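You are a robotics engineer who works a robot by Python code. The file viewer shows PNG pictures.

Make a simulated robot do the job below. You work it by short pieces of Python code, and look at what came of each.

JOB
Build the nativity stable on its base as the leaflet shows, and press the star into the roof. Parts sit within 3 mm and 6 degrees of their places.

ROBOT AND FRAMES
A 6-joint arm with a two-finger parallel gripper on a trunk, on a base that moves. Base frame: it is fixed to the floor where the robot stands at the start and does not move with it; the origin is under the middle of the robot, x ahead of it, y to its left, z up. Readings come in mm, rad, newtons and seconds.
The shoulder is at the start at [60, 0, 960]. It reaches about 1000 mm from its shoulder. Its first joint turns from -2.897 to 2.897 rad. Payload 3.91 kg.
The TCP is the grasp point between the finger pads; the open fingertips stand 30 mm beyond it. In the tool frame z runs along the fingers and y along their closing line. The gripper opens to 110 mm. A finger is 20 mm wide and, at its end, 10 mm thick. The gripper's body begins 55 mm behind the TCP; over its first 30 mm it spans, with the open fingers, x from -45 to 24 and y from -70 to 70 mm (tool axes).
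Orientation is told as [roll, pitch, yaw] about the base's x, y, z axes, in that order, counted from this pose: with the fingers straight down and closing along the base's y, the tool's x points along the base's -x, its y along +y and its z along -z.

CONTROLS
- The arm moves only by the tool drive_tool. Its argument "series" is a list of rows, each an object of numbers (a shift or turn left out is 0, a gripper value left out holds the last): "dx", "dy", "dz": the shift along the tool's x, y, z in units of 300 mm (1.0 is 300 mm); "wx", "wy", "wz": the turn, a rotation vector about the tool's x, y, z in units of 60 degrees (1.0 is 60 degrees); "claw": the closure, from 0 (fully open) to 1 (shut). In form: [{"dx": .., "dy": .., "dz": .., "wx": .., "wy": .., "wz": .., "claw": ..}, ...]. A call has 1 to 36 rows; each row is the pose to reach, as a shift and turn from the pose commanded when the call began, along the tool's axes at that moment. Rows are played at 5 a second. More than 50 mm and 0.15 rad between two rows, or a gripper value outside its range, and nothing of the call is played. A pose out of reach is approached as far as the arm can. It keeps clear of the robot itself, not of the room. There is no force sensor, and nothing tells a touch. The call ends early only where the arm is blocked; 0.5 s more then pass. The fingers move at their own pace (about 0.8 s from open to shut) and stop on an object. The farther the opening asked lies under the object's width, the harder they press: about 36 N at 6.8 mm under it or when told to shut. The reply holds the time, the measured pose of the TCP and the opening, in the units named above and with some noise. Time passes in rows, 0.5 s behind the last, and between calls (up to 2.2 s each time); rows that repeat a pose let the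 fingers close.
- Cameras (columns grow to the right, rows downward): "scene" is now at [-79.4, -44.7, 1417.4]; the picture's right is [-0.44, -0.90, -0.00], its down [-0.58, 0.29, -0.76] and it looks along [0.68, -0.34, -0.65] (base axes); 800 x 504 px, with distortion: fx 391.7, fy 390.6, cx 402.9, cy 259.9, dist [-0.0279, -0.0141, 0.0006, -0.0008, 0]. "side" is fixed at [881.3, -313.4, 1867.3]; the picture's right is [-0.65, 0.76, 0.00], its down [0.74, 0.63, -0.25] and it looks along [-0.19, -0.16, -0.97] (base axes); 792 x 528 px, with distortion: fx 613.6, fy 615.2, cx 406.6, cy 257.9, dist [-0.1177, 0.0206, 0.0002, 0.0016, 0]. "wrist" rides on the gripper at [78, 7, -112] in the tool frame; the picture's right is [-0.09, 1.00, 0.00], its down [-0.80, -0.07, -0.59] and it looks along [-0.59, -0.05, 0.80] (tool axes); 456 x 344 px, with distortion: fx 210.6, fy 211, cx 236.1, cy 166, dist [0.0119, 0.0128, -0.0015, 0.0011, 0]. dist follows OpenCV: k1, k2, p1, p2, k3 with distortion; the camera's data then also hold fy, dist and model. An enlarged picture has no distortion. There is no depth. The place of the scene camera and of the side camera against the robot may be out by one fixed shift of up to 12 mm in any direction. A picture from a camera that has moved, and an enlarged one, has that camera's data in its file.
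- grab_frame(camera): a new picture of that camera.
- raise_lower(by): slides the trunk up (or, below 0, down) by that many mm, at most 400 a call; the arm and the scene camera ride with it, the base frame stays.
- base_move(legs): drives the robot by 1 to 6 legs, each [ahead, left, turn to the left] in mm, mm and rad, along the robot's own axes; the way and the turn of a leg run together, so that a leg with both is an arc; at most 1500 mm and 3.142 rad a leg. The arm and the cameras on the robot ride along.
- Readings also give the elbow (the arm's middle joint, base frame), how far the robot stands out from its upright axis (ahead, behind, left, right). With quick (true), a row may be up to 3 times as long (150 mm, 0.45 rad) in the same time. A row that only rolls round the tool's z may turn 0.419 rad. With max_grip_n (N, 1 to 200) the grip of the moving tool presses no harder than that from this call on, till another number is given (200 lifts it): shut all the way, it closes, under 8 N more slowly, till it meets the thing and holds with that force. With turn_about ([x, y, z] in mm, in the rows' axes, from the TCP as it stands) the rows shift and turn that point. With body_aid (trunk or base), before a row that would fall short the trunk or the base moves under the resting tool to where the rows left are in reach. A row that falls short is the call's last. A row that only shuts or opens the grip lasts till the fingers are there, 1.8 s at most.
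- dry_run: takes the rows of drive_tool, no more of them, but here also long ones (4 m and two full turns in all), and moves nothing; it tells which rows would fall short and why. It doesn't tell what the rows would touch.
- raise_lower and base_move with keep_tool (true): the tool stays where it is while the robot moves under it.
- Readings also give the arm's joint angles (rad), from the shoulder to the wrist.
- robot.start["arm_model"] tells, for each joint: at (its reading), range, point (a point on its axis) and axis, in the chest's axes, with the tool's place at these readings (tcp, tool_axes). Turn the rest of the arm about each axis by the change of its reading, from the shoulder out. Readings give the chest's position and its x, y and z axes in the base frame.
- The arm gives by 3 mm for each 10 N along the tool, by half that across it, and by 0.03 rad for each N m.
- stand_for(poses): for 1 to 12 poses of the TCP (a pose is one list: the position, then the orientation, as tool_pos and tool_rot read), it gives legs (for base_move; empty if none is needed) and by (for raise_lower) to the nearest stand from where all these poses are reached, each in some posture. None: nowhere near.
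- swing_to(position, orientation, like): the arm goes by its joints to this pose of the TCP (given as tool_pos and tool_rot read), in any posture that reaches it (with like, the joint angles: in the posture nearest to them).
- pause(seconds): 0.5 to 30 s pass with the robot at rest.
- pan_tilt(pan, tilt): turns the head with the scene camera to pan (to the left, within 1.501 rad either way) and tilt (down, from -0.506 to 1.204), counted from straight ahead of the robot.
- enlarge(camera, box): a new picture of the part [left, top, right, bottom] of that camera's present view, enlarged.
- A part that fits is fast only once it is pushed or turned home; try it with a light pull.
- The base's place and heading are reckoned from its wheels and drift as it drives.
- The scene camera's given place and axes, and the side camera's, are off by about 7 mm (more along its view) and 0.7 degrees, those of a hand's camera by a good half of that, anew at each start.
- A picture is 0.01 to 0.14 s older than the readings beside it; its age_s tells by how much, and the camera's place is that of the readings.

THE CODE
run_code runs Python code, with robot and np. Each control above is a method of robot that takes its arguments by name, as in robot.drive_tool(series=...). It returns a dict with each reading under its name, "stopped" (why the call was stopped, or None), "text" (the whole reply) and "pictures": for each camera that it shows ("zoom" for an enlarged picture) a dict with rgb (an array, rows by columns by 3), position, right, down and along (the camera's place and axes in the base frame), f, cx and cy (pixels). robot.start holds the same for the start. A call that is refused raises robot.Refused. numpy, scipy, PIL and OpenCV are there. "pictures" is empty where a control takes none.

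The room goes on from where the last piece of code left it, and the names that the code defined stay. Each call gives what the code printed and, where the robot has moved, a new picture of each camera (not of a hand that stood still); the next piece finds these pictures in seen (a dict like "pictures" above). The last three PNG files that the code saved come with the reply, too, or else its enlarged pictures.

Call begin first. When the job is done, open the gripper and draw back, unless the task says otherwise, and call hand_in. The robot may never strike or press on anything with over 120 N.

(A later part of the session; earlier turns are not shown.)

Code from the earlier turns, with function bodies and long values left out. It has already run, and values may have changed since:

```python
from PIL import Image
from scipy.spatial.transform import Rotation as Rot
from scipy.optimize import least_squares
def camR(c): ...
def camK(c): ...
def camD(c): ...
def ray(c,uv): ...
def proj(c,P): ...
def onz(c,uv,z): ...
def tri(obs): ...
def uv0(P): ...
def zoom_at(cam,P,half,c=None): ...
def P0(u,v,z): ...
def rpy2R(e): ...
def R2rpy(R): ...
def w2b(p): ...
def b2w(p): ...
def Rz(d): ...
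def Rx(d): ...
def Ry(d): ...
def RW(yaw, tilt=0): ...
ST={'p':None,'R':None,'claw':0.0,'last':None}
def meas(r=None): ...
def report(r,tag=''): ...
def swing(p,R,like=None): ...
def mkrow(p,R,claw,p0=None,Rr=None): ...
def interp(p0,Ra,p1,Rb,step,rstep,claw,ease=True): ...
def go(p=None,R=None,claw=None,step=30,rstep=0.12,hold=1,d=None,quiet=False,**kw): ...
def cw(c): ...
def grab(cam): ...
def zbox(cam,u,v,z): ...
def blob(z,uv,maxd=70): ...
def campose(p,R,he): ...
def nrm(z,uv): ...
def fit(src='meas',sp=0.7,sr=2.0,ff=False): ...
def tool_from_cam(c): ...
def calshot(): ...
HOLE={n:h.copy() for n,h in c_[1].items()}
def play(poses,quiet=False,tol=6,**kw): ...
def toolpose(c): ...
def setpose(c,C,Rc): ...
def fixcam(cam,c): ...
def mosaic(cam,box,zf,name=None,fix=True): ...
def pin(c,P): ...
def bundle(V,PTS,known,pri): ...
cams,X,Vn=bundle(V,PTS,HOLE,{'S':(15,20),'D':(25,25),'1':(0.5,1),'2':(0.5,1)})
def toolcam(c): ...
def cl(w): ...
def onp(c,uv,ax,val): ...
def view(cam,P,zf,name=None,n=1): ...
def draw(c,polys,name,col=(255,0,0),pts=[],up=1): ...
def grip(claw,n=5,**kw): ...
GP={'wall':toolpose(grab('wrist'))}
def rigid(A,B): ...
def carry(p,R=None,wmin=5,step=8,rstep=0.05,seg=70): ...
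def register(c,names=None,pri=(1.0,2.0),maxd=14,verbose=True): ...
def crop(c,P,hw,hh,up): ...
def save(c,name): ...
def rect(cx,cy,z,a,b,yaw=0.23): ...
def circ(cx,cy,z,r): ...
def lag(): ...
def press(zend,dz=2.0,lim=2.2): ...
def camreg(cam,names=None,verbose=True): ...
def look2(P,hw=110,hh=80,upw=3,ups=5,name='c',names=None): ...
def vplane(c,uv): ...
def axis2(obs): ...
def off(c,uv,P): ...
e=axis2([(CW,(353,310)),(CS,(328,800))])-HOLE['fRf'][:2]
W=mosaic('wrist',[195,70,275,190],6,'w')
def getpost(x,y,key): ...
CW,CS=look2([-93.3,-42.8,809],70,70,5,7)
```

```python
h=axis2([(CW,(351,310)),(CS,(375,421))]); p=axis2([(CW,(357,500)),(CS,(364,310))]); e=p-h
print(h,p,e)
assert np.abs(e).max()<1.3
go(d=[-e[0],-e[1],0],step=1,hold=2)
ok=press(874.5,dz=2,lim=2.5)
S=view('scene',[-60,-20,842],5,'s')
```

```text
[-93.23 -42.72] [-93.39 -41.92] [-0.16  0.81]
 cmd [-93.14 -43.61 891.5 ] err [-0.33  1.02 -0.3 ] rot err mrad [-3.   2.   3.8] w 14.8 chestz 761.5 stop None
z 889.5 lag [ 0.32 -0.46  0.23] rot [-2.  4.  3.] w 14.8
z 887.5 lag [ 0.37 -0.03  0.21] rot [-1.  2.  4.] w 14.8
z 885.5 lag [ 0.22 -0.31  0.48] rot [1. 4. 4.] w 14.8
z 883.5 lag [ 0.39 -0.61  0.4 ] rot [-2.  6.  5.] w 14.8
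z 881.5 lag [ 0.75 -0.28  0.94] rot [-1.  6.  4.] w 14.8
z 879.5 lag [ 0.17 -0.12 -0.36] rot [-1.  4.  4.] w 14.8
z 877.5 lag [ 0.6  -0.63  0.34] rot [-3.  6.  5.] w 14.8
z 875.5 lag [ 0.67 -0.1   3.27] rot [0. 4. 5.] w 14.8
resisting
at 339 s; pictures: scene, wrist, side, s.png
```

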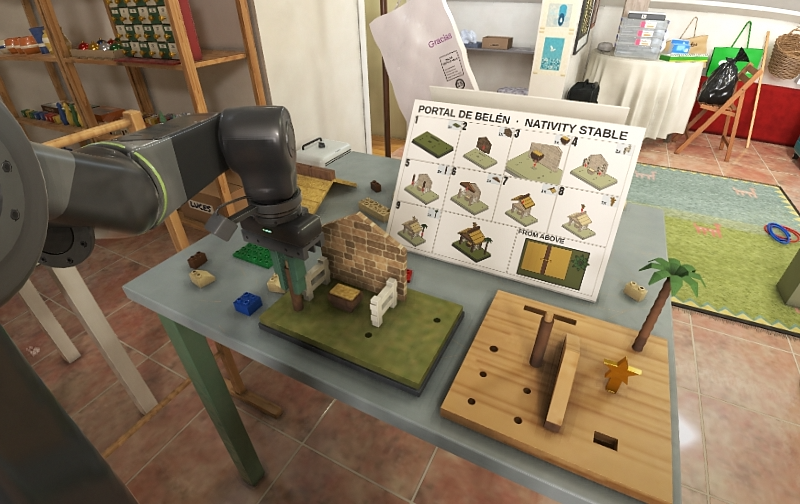

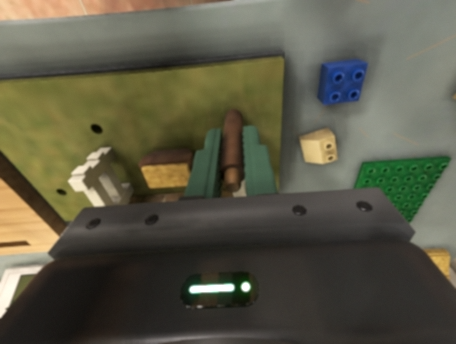

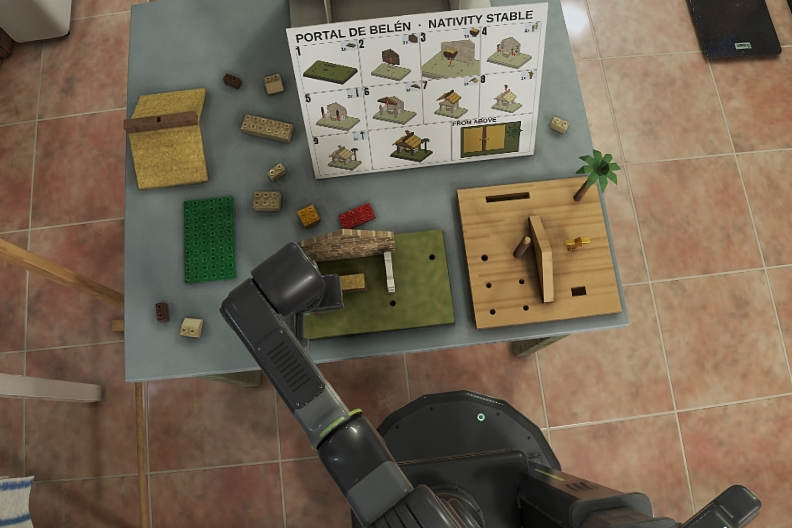

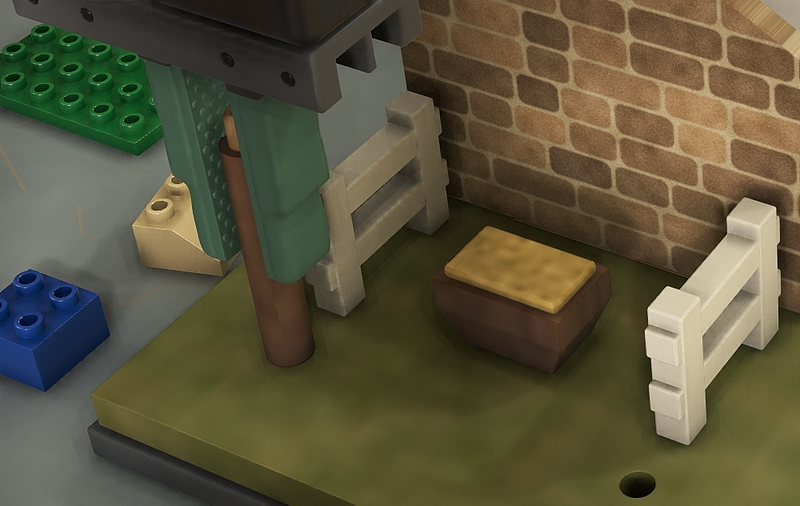

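```python
go(d=[0,0,2.2],step=2)
grip(cl(30),4)
go(d=[0,0,72],step=12)
go([-60,-50,950],step=20,quiet=True)
go([150,-45,950],step=35,quiet=True)
go([272.6,23.6,935],claw=cl(28),step=25,hold=2)
def getpost(x,y,key):
    go([x,y,870],claw=cl(27),step=10,hold=2)
    grip(cl(22),3); grip(1.0,6)
    GP[key]=toolpose(grab('wrist')); print(GP[key][0])
    go(d=[0,0,14],step=3,hold=0)
    carry([x,y,905],wmin=12,step=8)
getpost(272.6,23.6,'p2')
carry([200,-55,905],wmin=12,step=12,seg=160)
carry([39.0,-55,905],wmin=12,step=14,seg=170)
carry([39.0,-42.6,900],wmin=12,step=6)
go([39.0,-42.6,891.5],step=4,hold=3)
FREE=['postR','palm']
CW,CS=look2([38.9,-42.3,809],70,70,5,7)
```

```text
cmd [-93.14 -43.61 877.7 ] err [ 0.31 -0.98  0.6 ] rot err mrad [-1.   3.   5.8] w 14.8 chestz 761.4 stop None
 cmd [-93.14 -43.61 877.7 ] err [ 0.51 -1.34 -0.5 ] rot err mrad [-1.   3.   5.8] w 29.9 chestz 761.5 stop None
 cmd [-93.14 -43.61 949.7 ] err [ 2.33  0.08 -0.7 ] rot err mrad [-1.   3.   5.8] w 29.9 chestz 761.5 stop None
 cmd [272.6  23.6 935. ] err [ 1.07 -1.39  0.8 ] rot err mrad [-2.  -4.   2.8] w 28.4 chestz 761.8 stop None
 cmd [272.6  23.6 870. ] err [-0.35 -1.62 -1.5 ] rot err mrad [-4.  -2.   2.8] w 27.2 chestz 761.8 stop None
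 cmd [272.6  23.6 870. ] err [-0.92 -1.6  -1.7 ] rot err mrad [-6.  -0.   2.8] w 22.2 chestz 761.8 stop None
 cmd [272.6  23.6 870. ] err [-0.44 -2.26 -1.4 ] rot err mrad [2.  6.  2.8] w 14.7 chestz 761.8 stop None
[272.96  22.11 869.56]
 cmd [272.6  23.6 884. ] err [ 0.82  1.52 -1.4 ] rot err mrad [2.  6.  2.8] w 14.7 chestz 761.8 stop None
 cmd [272.6  23.6 905. ] err [ 0.18 -0.58  0.6 ] rot err mrad [2.  6.  2.8] w 14.7 chestz 761.8 stop None
 cmd [200. -55. 905.] err [ 0.8   0.23 -0.2 ] rot err mrad [2.  6.  2.8] w 14.7 chestz 761.8 stop None
 cmd [ 39. -55. 905.] err [-0.24 -0.2   1.4 ] rot err mrad [2.  6.  2.8] w 14.7 chestz 762.9 stop None
 cmd [ 39.  -42.6 900. ] err [-1.43  0.11 -0.1 ] rot err mrad [2.  6.  2.8] w 14.7 chestz 762.9 stop None
 cmd [ 39.  -42.6 891.5] err [-0.24 -0.29  0.8 ] rot err mrad [2.  6.  2.8] w 14.7 chestz 762.9 stop None
reg wrist ['palm'] [ 0.02 -0.3  -0.21 -0.34  0.05 -0.1 ] res 0.1
reg scene ['palm'] [ 0.26  0.08 -0.02  0.06 -0.26 -0.27] res 0.0
at 368 s; pictures: scene, wrist, side, cw.png, cs.png
```

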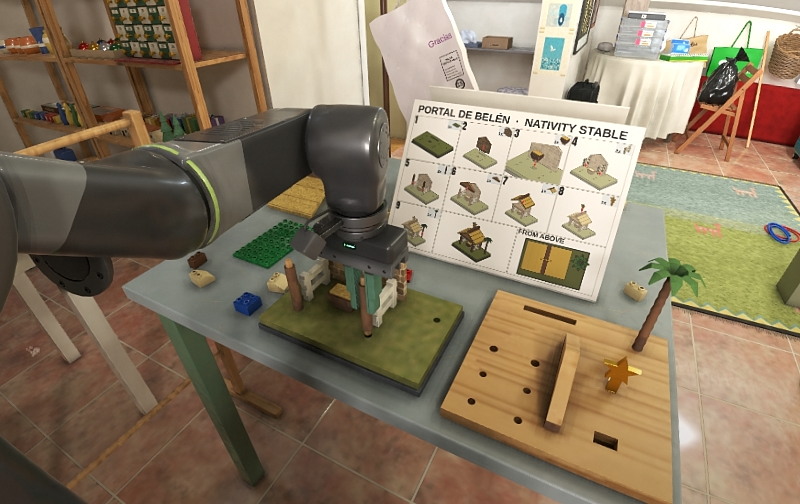

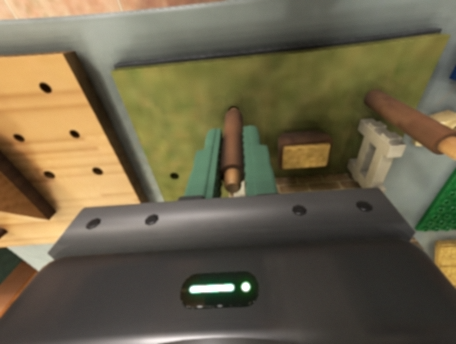

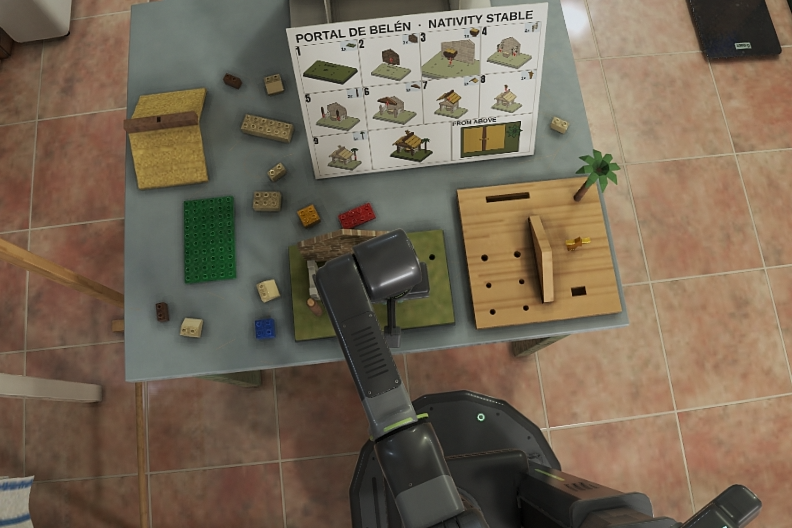

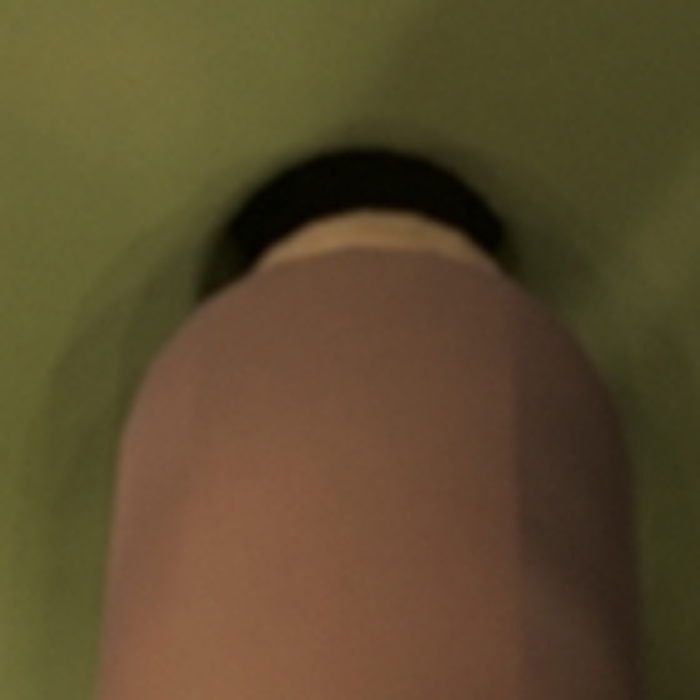

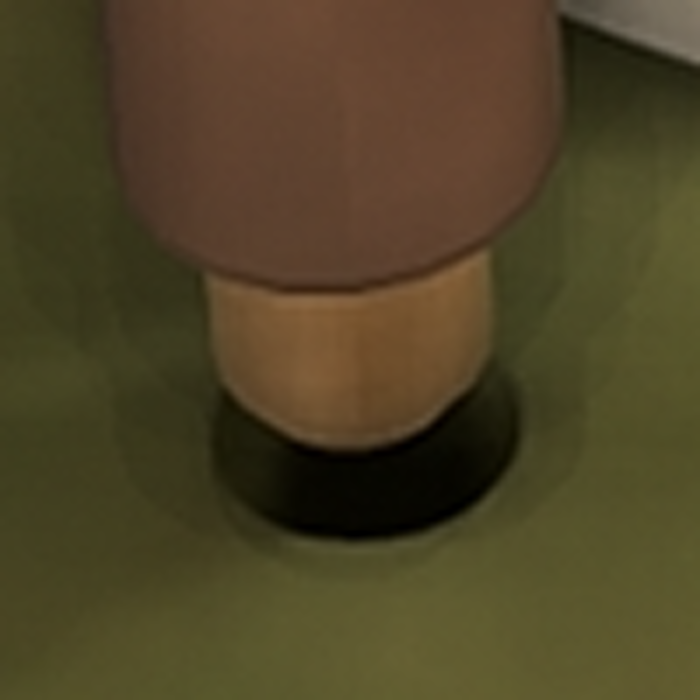

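```python
h=axis2([(CW,(363,302)),(CS,(367,433))]); p=axis2([(CW,(375,500)),(CS,(351,305))]); e=p-h
print(h,p,e)
assert np.abs(e).max()<1.3
go(d=[-e[0],-e[1],0],step=1,hold=2)
ok=press(874,dz=2,lim=2.5)
S=view('scene',[0,-20,842],5,'s')
```

```text
[ 38.74 -41.93] [ 38.35 -41.7 ] [-0.39  0.23]
 cmd [ 39.39 -42.83 891.5 ] err [ 0.35 -0.37 -0.3 ] rot err mrad [2.  6.  2.8] w 14.7 chestz 762.9 stop None
z 889.5 lag [0.18 0.71 0.81] rot [2. 6. 4.] w 14.7
z 887.5 lag [-0.76 -0.65  0.36] rot [2. 4. 4.] w 14.7
z 885.5 lag [-0.04 -0.51  0.67] rot [1. 5. 3.] w 14.7
z 883.5 lag [ 1.67  0.36 -0.08] rot [3. 7. 3.] w 14.7
z 881.5 lag [-0.8   0.33  0.79] rot [2. 9. 4.] w 14.7
z 879.5 lag [ 0.42 -0.3   0.66] rot [-0.  3.  5.] w 14.7
z 877.5 lag [-0.66  0.17  0.52] rot [2. 4. 4.] w 14.7
z 875.5 lag [-0.37  0.33  1.7 ] rot [-2.  1.  6.] w 14.7
z 874.0 lag [-0.33 -0.09  3.82] rot [3. 2. 5.] w 14.7
resisting
at 376 s; pictures: scene, wrist, side, s.png
```

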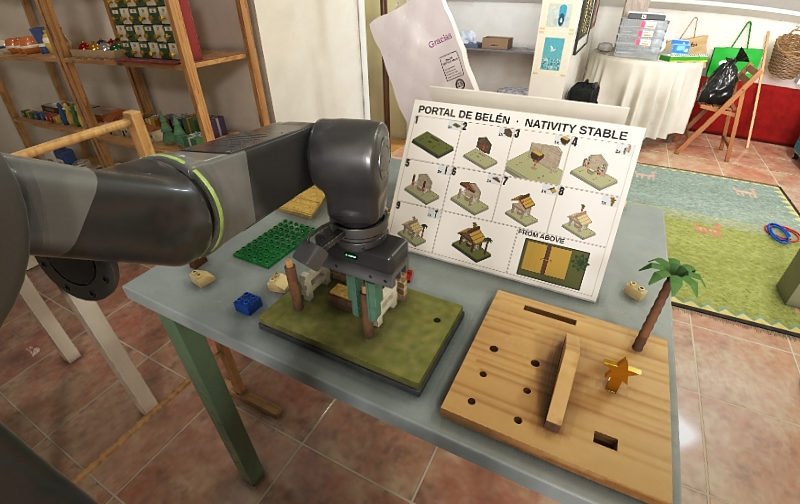

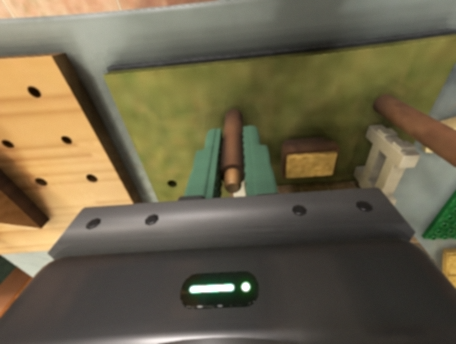

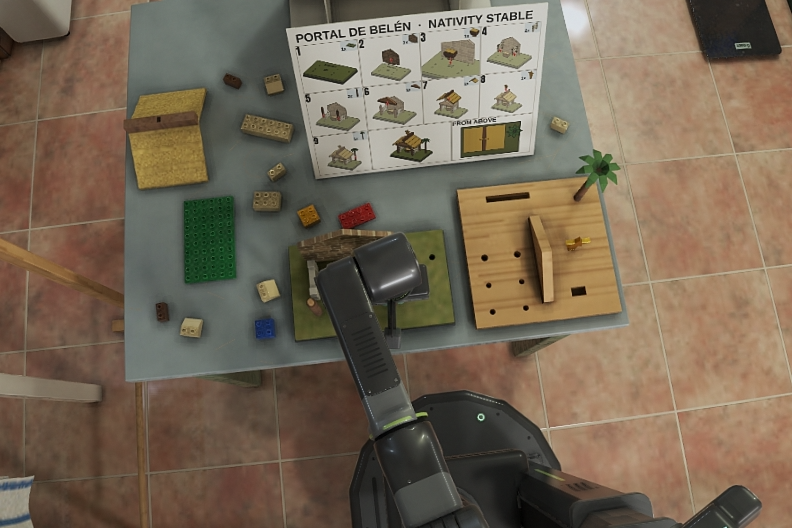

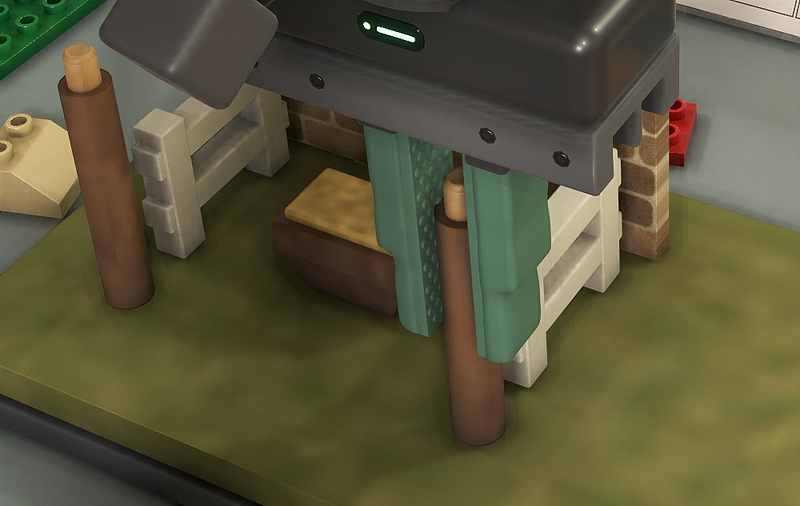

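```python
go(d=[0,0,3.2],step=2)
grip(cl(30),4)
go(d=[0,0,75],step=12)
go([0,-42.5,1000],RW(0.23),claw=cl(60),step=25,hold=3)
ps=camreg('wrist',['palm'])
WP=setpose(mosaic('wrist',[195,10,275,175],6),*ps)
draw(WP,[circ(-93.3,-42.8,891.1,8),circ(38.9,-42.3,891.1,8)],'w',pts=[(-93.3,-42.8,901.4),(38.9,-42.3,901.4)]);
go([200,-20,960],RW(90.2),claw=cl(32),step=35,quiet=True)
go([311.8,8.8,897],step=25,hold=3)
W=mosaic('wrist',[195,0,275,190],6)
print(W['tool'][0]-ST['p'])
draw(W,[[X['gFL'],X['gAL'],X['gBL']],[X['gFR'],X['gAR'],X['gBR']],[X['gFL'],X['gFR']],[X['gAL'],X['gAR']]],'w2')
ps=camreg('scene',['palm']); SP=setpose(view('scene',[-27,-42,870],5),*ps)
draw(SP,[circ(-93.3,-42.8,891.1,8),circ(38.9,-42.3,891.1,8)],'s',pts=[(-93.3,-42.8,901.4),(38.9,-42.3,901.4)],up=2);
```

```text
cmd [ 39.39 -42.83 877.2 ] err [-0.65 -0.62  0.3 ] rot err mrad [2.  1.  5.8] w 14.7 chestz 762.8 stop None
 cmd [ 39.39 -42.83 877.2 ] err [1.08 0.31 0.  ] rot err mrad [-0.   3.  -3.2] w 29.5 chestz 762.9 stop None
 cmd [ 39.39 -42.83 952.2 ] err [ 0.4   1.04 -1.3 ] rot err mrad [-0.   3.  -3.2] w 29.5 chestz 762.9 stop None
 cmd [   0.   -42.5 1000. ] err [0.3  0.39 0.1 ] rot err mrad [-1.   1.  -2.1] w 60.0 chestz 762.9 stop None
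reg wrist [] [0. 0. 0. 0. 0. 0.] res 0.0
 cmd [311.8   8.8 897. ] err [-0.03 -1.79  0.4 ] rot err mrad [ 2.   4.  -1.2] w 31.7 chestz 762.0 stop None
[-0.68 -1.32 -0.5 ]
reg scene ['palm'] [ 0.65  0.16 -0.05  0.11 -0.59 -0.61] res 0.1
at 392 s; pictures: scene, wrist, side, w.png, w2.png, s.png
```

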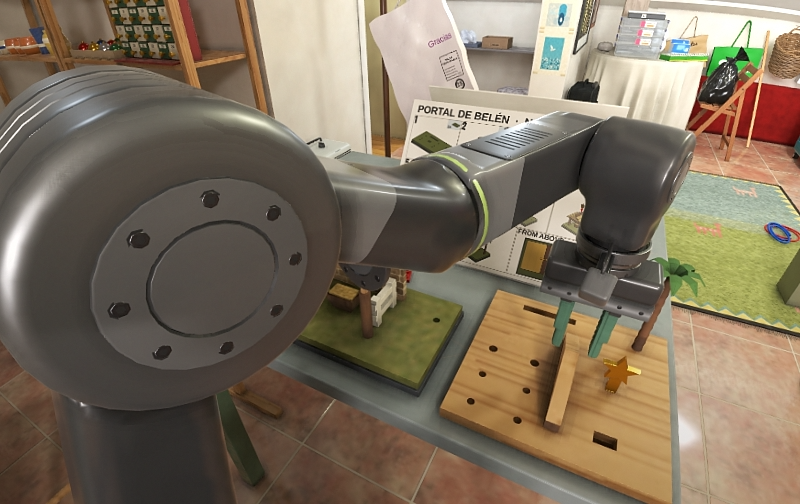

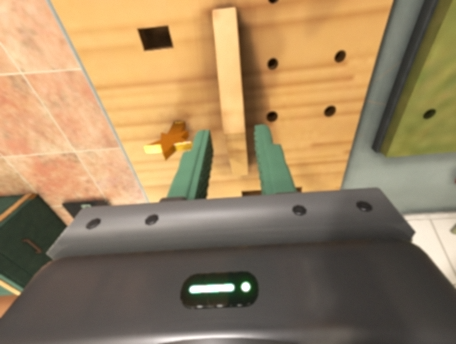

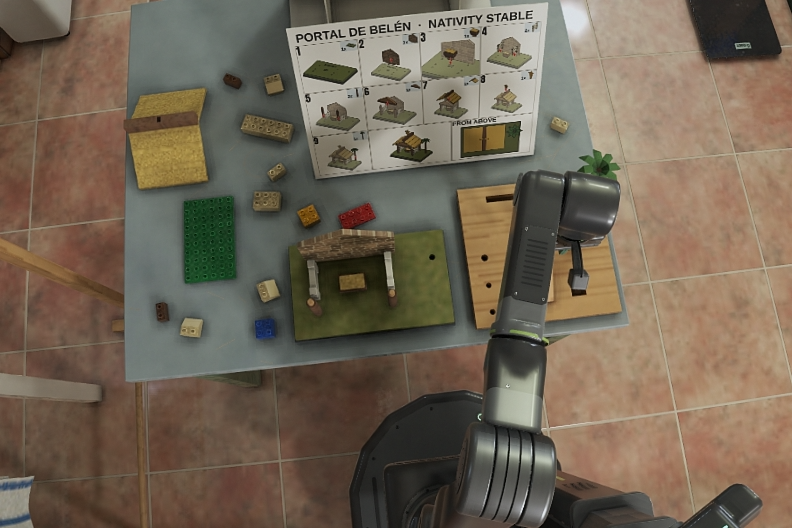

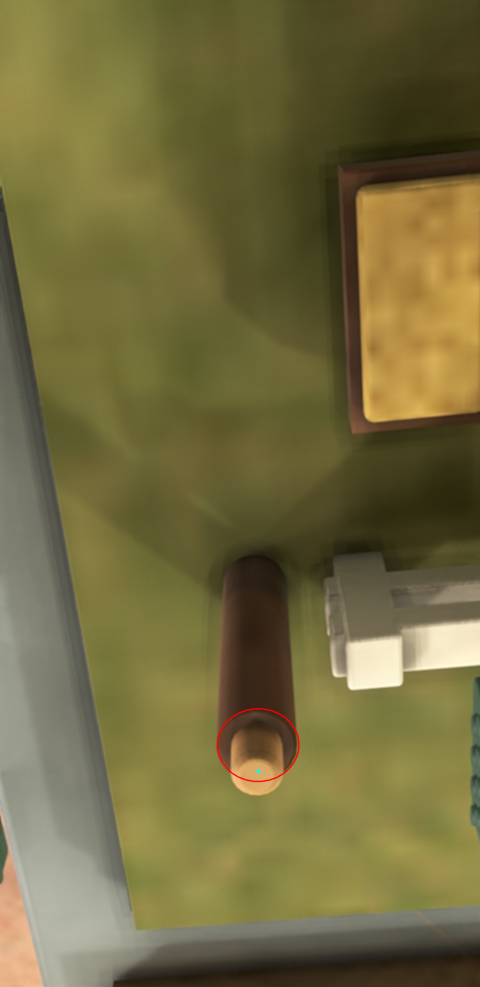

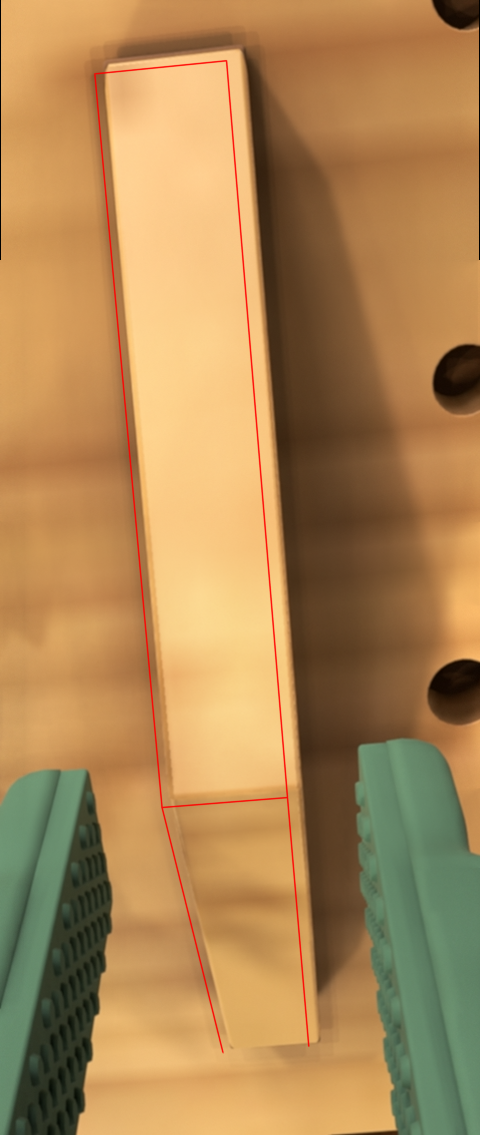

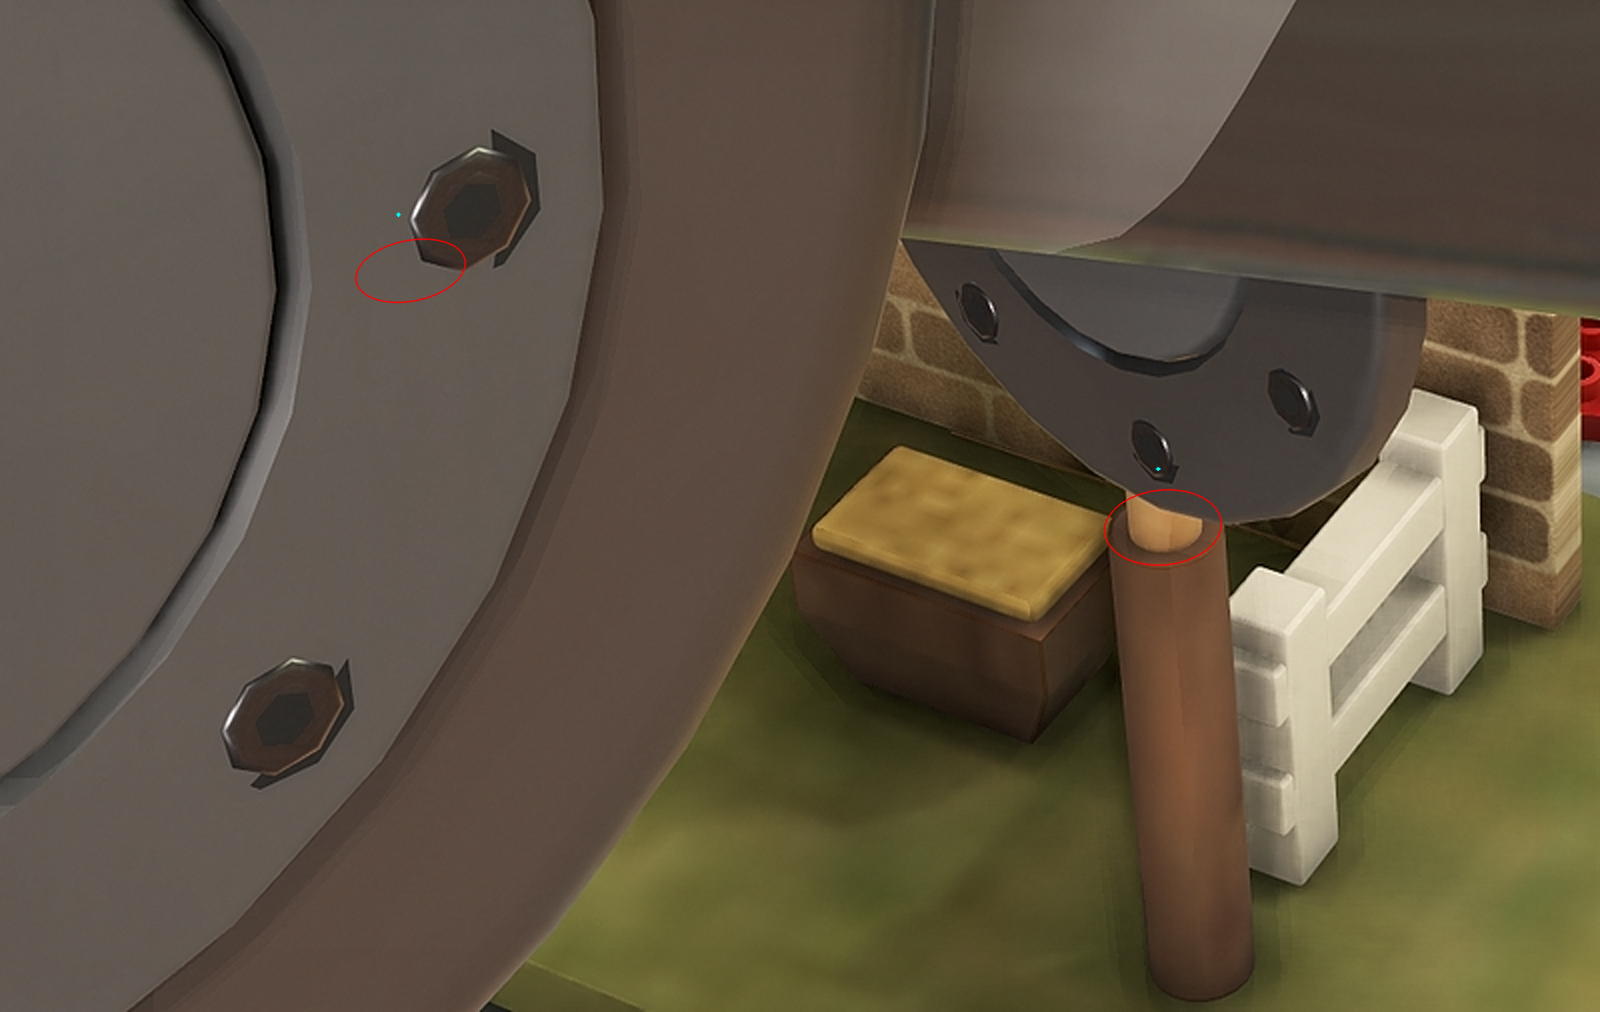

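```python
go([311.1,8.8,842],step=10,hold=2)
grip(cl(23),3); grip(1.0,6)
GP['g']=toolpose(grab('wrist')); print(GP['g'][0])
go(d=[0,0,10],step=3,hold=0)
carry([311.1,8.8,880],wmin=12,step=8)
carry([230,-20,880],wmin=12,step=12,seg=100)
carry([215,-42.5,925],wmin=12,step=12)
carry([200,-42.5,960],RW(0.23),wmin=12,step=12,rstep=0.09)
carry([-27.2,-42.55,965],wmin=12,step=12,seg=120)
go([-27.2,-42.55,952],step=4,hold=3)
ps=camreg('scene',['palm']); S=setpose(view('scene',[-27,-42,905],6),*ps); save(crop(S,[-27,-42,905],400,200,2),'s')
ps=camreg('wrist',['palm']); W=setpose(mosaic('wrist',[150,0,300,135],5),*ps); save(W,'w')
```

```text
cmd [311.1   8.8 842. ] err [-0.57 -0.89  0.4 ] rot err mrad [ 2.   4.  -1.2] w 31.7 chestz 762.0 stop None
 cmd [311.1   8.8 842. ] err [-0.15 -1.05 -0.1 ] rot err mrad [-0.   4.  -1.2] w 22.8 chestz 762.0 stop None
 cmd [311.1   8.8 842. ] err [ 0.65 -0.58  1.1 ] rot err mrad [ 2.   2.  -1.2] w 17.8 chestz 762.0 stop None
[312.01   8.05 842.74]
 cmd [311.1   8.8 852. ] err [ 0.97 -1.51  0.  ] rot err mrad [-0.   2.  -1.2] w 17.8 chestz 762.0 stop None
 cmd [311.1   8.8 880. ] err [ 0.64 -0.87  0.6 ] rot err mrad [-0.   2.  -1.2] w 17.8 chestz 762.0 stop None
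 cmd [230. -20. 880.] err [ 0.42 -0.99  1.4 ] rot err mrad [-2.   1.  -2.2] w 17.8 chestz 762.0 stop None
 cmd [215.  -42.5 925. ] err [0.77 1.29 1.2 ] rot err mrad [-3.   1.  -2.2] w 17.8 chestz 762.0 stop None
 cmd [200.  -42.5 960. ] err [ 0.23 -0.22  2.5 ] rot err mrad [-4.   3.   3.9] w 17.8 chestz 762.0 stop None
 cmd [-27.2  -42.55 965.  ] err [ 0.96  0.31 -0.5 ] rot err mrad [-0.   2.   3.9] w 17.8 chestz 761.5 stop None
 cmd [-27.2  -42.55 952.  ] err [-0.95  0.3   0.3 ] rot err mrad [-0.   2.   3.9] w 17.8 chestz 761.5 stop None
reg scene ['palm'] [ 0.17  0.06 -0.01  0.05 -0.17 -0.18] res 0.0
reg wrist ['palm'] [ 0.29  0.07  0.26  0.13 -0.53 -0.01] res 0.1
at 419 s; pictures: scene, wrist, side, s.png, w.png
```

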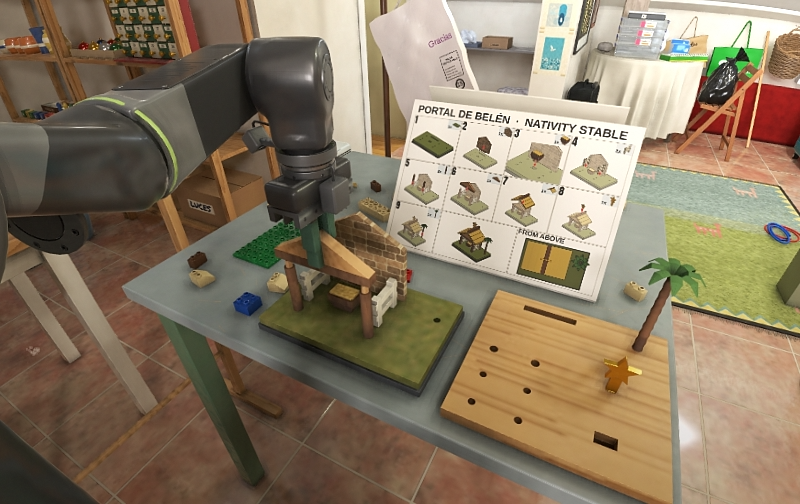

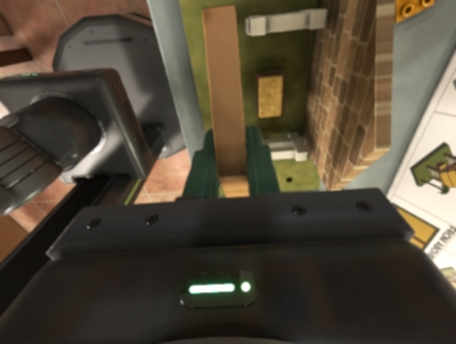

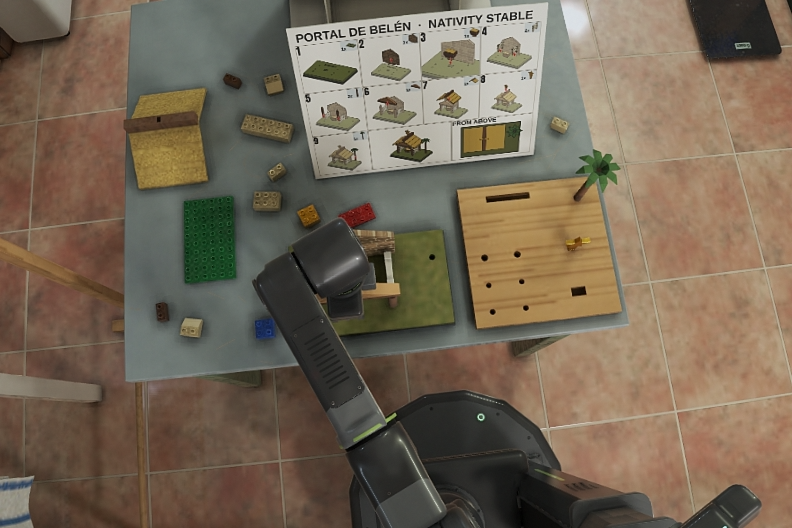

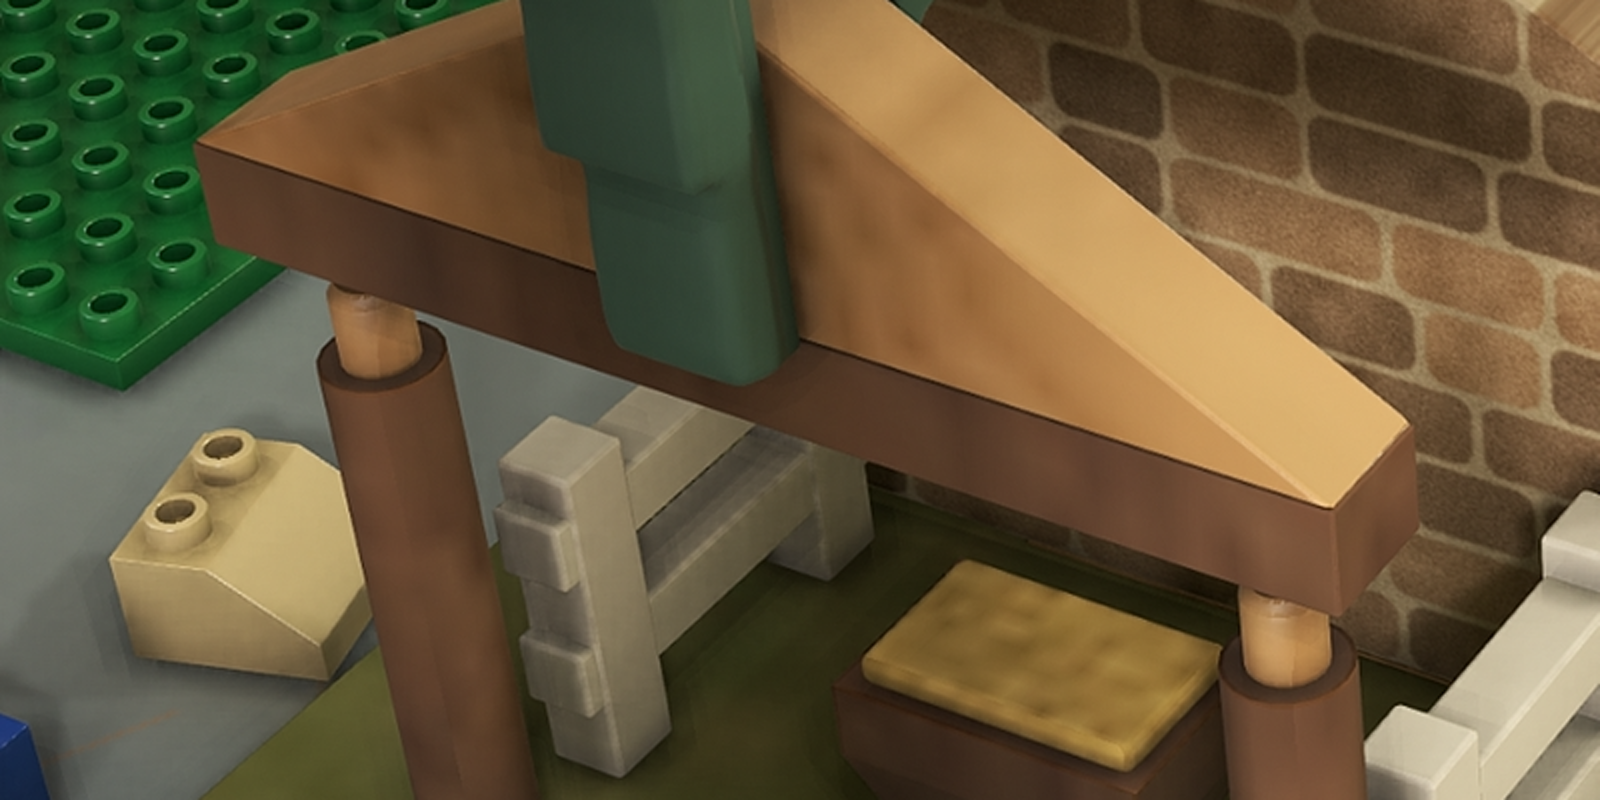

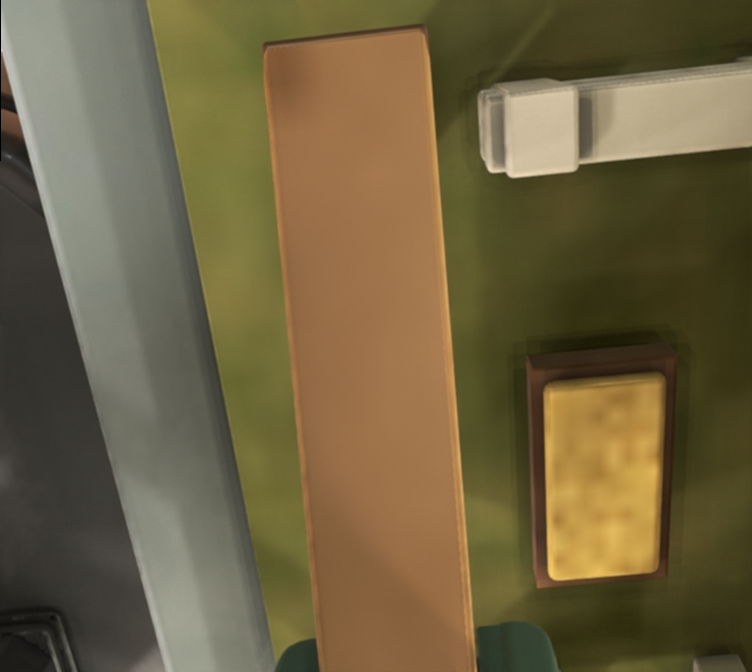

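```python
CS=crop(S,[-27,-42,905],400,200,2)
ps=camreg('side',['palm']); D=setpose(view('side',[40,-42,905],6),*ps); CD=crop(D,[45,-42,905],90,90,5); save(CD,'d')
print('posts',onz(CS,(382,356),891.1),onz(CS,(1288,662),891.1))
print(tri([(W,(264,44)),(CS,(197,143))]))
def fitpose(mod,obs,x0,pri):
    def T(x): return Rot.from_rotvec(x[3:]/1000).as_matrix(),x[:3]
    def res(x):
        R,t=T(x); return np.r_[np.concatenate([(pin(c,R@np.array(mod[n])+t)-uv)*np.linalg.norm(c['position']-t)/c['f']/0.2 for n,c,uv in obs]),(x-x0)/pri]
    s=least_squares(res,np.array(x0,float),loss='soft_l1'); print('pose',s.x,'res mm',(s.fun[:-6]*0.2).round(1)); return s.x
gm={'FLT':(-80,-9,14),'FLB':(-80,-9,0),'FRT':(80,-9,14),'FRB':(80,-9,0),'BRT':(80,9,14),'BRB':(80,9,0),'BLT':(-80,9,14)}
gobs=[('FLT',CS,(197,143)),('FLB',CS,(216,243)),('FRT',CS,(1333,508)),('FRB',CS,(1338,617)),('BRT',CS,(1411,425)),('BRB',CS,(1419,526)),('FLT',W,(264,44)),('BLT',W,(426,26))]
x=fitpose(gm,gobs,np.array([-27.2,-42.5,907.5,0,0,8]),np.array([3,1,2,3,10,3]))
```

```text
reg side ['palm'] [-0.02 -0.03 -0.01 -0.08  0.05  0.01] res 0.0
posts [-91.95 -43.79 891.1 ] [ 39.79 -42.76 891.1 ]
(array([-107.55,  -51.44,  922.85]), [0.5, 0.5])
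pose [-27.9  -42.16 908.35  -0.58   1.1    8.9 ] res mm [-0.9  0.5 -0.5 -0.1 -0.4  1.  -0.1 -0.1  0.3  0.   0.1 -0.2  0.   0.2  0.6 -0. ]
at 419 s; pictures: d.png
```

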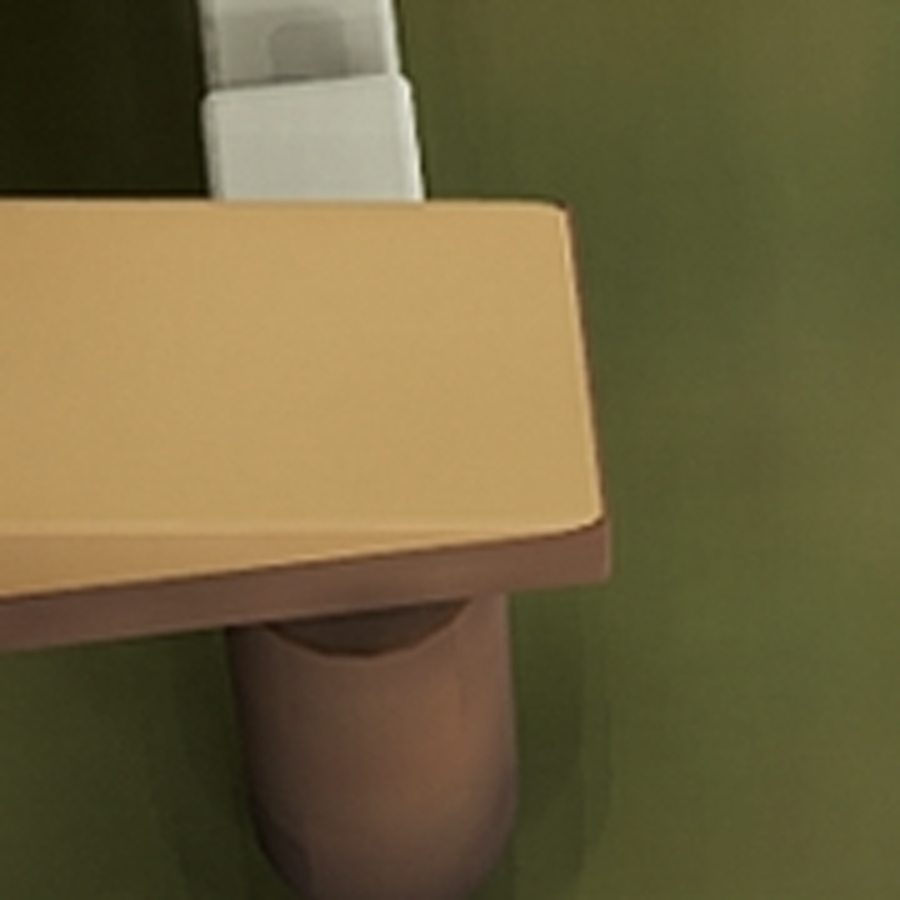

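```python
pr=axis2([(CD,(373.5,700)),(CS,(1288,662))]); print('postR',pr, onp(CS,(1288,662),1,pr[1]))
for z in (890.0,890.5): print(z,onz(CS,(382,356),z),onz(CS,(1288,662),z))
gobs2=gobs+[('FRT',CD,(607,520)),('FRB',CD,(611,578)),('BRT',CD,(569,203))]
for L in (80,79.7):
    gm2={k:(np.sign(v[0])*L,v[1],v[2]) for k,v in gm.items()}
    x=fitpose(gm2,gobs2,np.array([-27.2,-42.5,907.5,0,0,8]),np.array([3,1,2,3,10,3]))
print(tri([(CD,(607,520)),(CS,(1333,508))]),tri([(CD,(569,203)),(CS,(1411,425))]))
```

```text
postR [ 39.25 -41.99] [ 39.25 -41.99 890.31]
890.0 [-93.11 -42.72 890.  ] [ 39.04 -41.69 890.  ]
890.5 [-92.58 -43.2  890.5 ] [ 39.38 -42.18 890.5 ]
pose [-27.78 -42.16 908.41  -0.87   1.05   9.13] res mm [-0.9  0.5 -0.4 -0.1 -0.2  0.9  0.  -0.2  0.4 -0.   0.2 -0.2  0.   0.4  0.6  0.2 -0.3  0.6 -0.4  0.2 -0.4 -0.1]
pose [-27.65 -42.14 908.43  -0.87   3.01  10.25] res mm [-0.6  0.5 -0.2 -0.1 -0.3  0.9 -0.  -0.2  0.4  0.   0.1 -0.3  0.   1.3  0.6  1.1 -0.5  0.5 -0.6  0.1 -0.5 -0.2]
(array([ 52.58, -50.13, 923.32]), [0.1, 0.1]) (array([ 52.27, -32.86, 922.74]), [0.3, 0.3])
at 419 s; pictures: none, as the robot has not moved
```

```python
go(d=[0.75,-0.45,-4],R=RW(0.13),step=1.5,hold=2)
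ok=press(931.5,dz=1.5,lim=1.9)
S=view('scene',[-27,-42,895],6,'s')
```

```text
cmd [-26.45 -43.   948.  ] err [-0.16  0.13 -1.1 ] rot err mrad [-0.   2.   5.6] w 17.8 chestz 761.5 stop None
z 946.5 lag [-0.44  0.74  0.43] rot [1. 2. 6.] w 17.8
z 945.0 lag [ 0.29 -0.02 -0.48] rot [0. 2. 5.] w 17.8
z 943.5 lag [-0.78  0.81  0.39] rot [1. 3. 5.] w 17.8
z 942.0 lag [-1.25  0.51 -0.73] rot [0. 2. 5.] w 17.8
z 940.5 lag [-0.54 -0.06 -0.21] rot [-0.  2.  6.] w 17.8
z 939.0 lag [-0.62 -0.45  0.39] rot [-1.  3.  6.] w 17.8
z 937.5 lag [-0.81 -0.3  -0.11] rot [1. 3. 6.] w 17.8
z 936.0 lag [ 0.65 -1.18  0.55] rot [-0.  3.  5.] w 17.8
z 934.5 lag [-0.07 -0.29  1.07] rot [-0.  2.  6.] w 17.8
z 933.0 lag [ 0.46 -0.33  2.48] rot [-0. -2.  5.] w 17.8
resisting
at 428 s; pictures: scene, wrist, side, s.png
```

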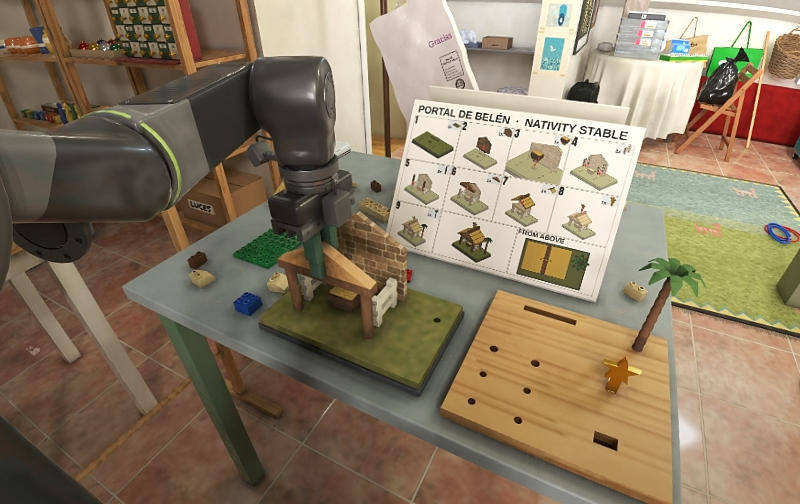

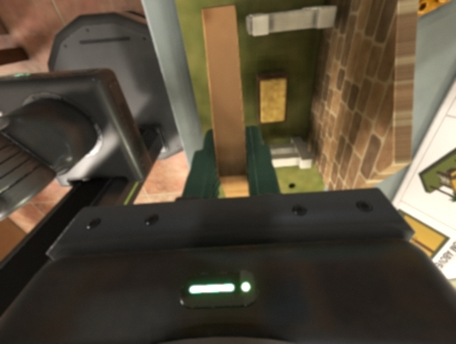

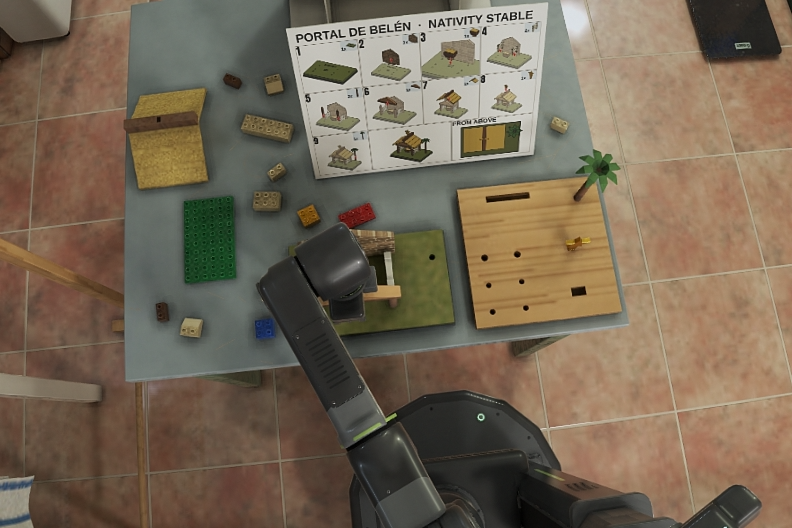

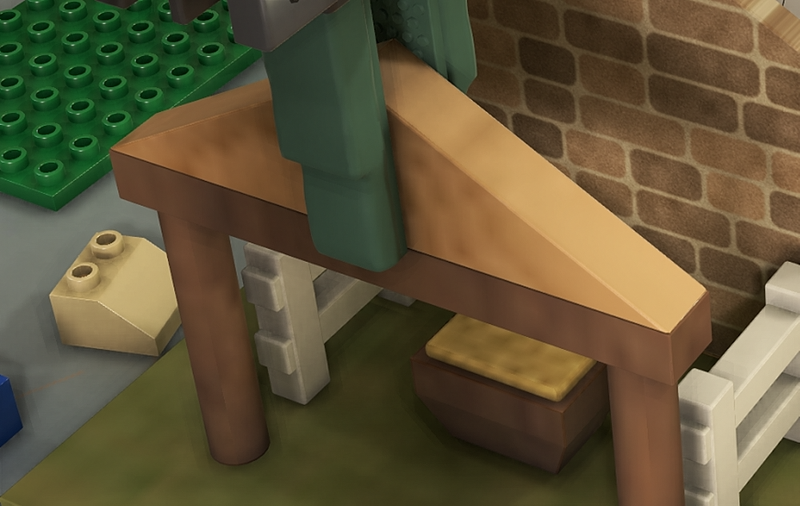

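```python
go(d=[0,0,2.0],step=2)
grip(cl(36),4)
go(d=[0,0,65],step=12)
go([-260,-60,1010],RW(90),step=30,hold=2)
ps=camreg('scene',['palm']); SA=setpose(mosaic('scene',[255,190,440,350],6),*ps); save(SA,'s')
ps=camreg('side',['palm']); DA=setpose(mosaic('side',[290,220,420,315],6),*ps); save(DA,'d')
SR=view('scene',[-340,330,820],6); DR=view('side',[-340,330,820],5)
Image.fromarray(np.vstack([SR['rgb'][:,:792],DR['rgb']])).save('r.png'); print(SR['rgb'].shape)
```

```text
cmd [-26.45 -43.   935.  ] err [ 0.96 -0.05  0.7 ] rot err mrad [ 1.  -2.   4.6] w 17.8 chestz 761.5 stop None
 cmd [-26.45 -43.   935.  ] err [-0.13 -0.93  0.2 ] rot err mrad [ 3.   0.  -2.4] w 36.6 chestz 761.5 stop None
 cmd [ -26.45  -43.   1000.  ] err [ 0.32 -0.1  -0.4 ] rot err mrad [ 3.   0.  -2.4] w 36.6 chestz 761.5 stop None
 cmd [-260.  -60. 1010.] err [-0.16 -0.75  0.8 ] rot err mrad [-3.  -1.  -5.7] w 36.6 chestz 760.7 stop None
reg scene ['palm'] [-0.12 -0.    0.04  0.03  0.13  0.12] res 0.0
reg side ['palm'] [-0.02 -0.03 -0.01 -0.09  0.05  0.01] res 0.0
(505, 800, 3)
at 436 s; pictures: scene, wrist, side, s.png, d.png, r.png
```

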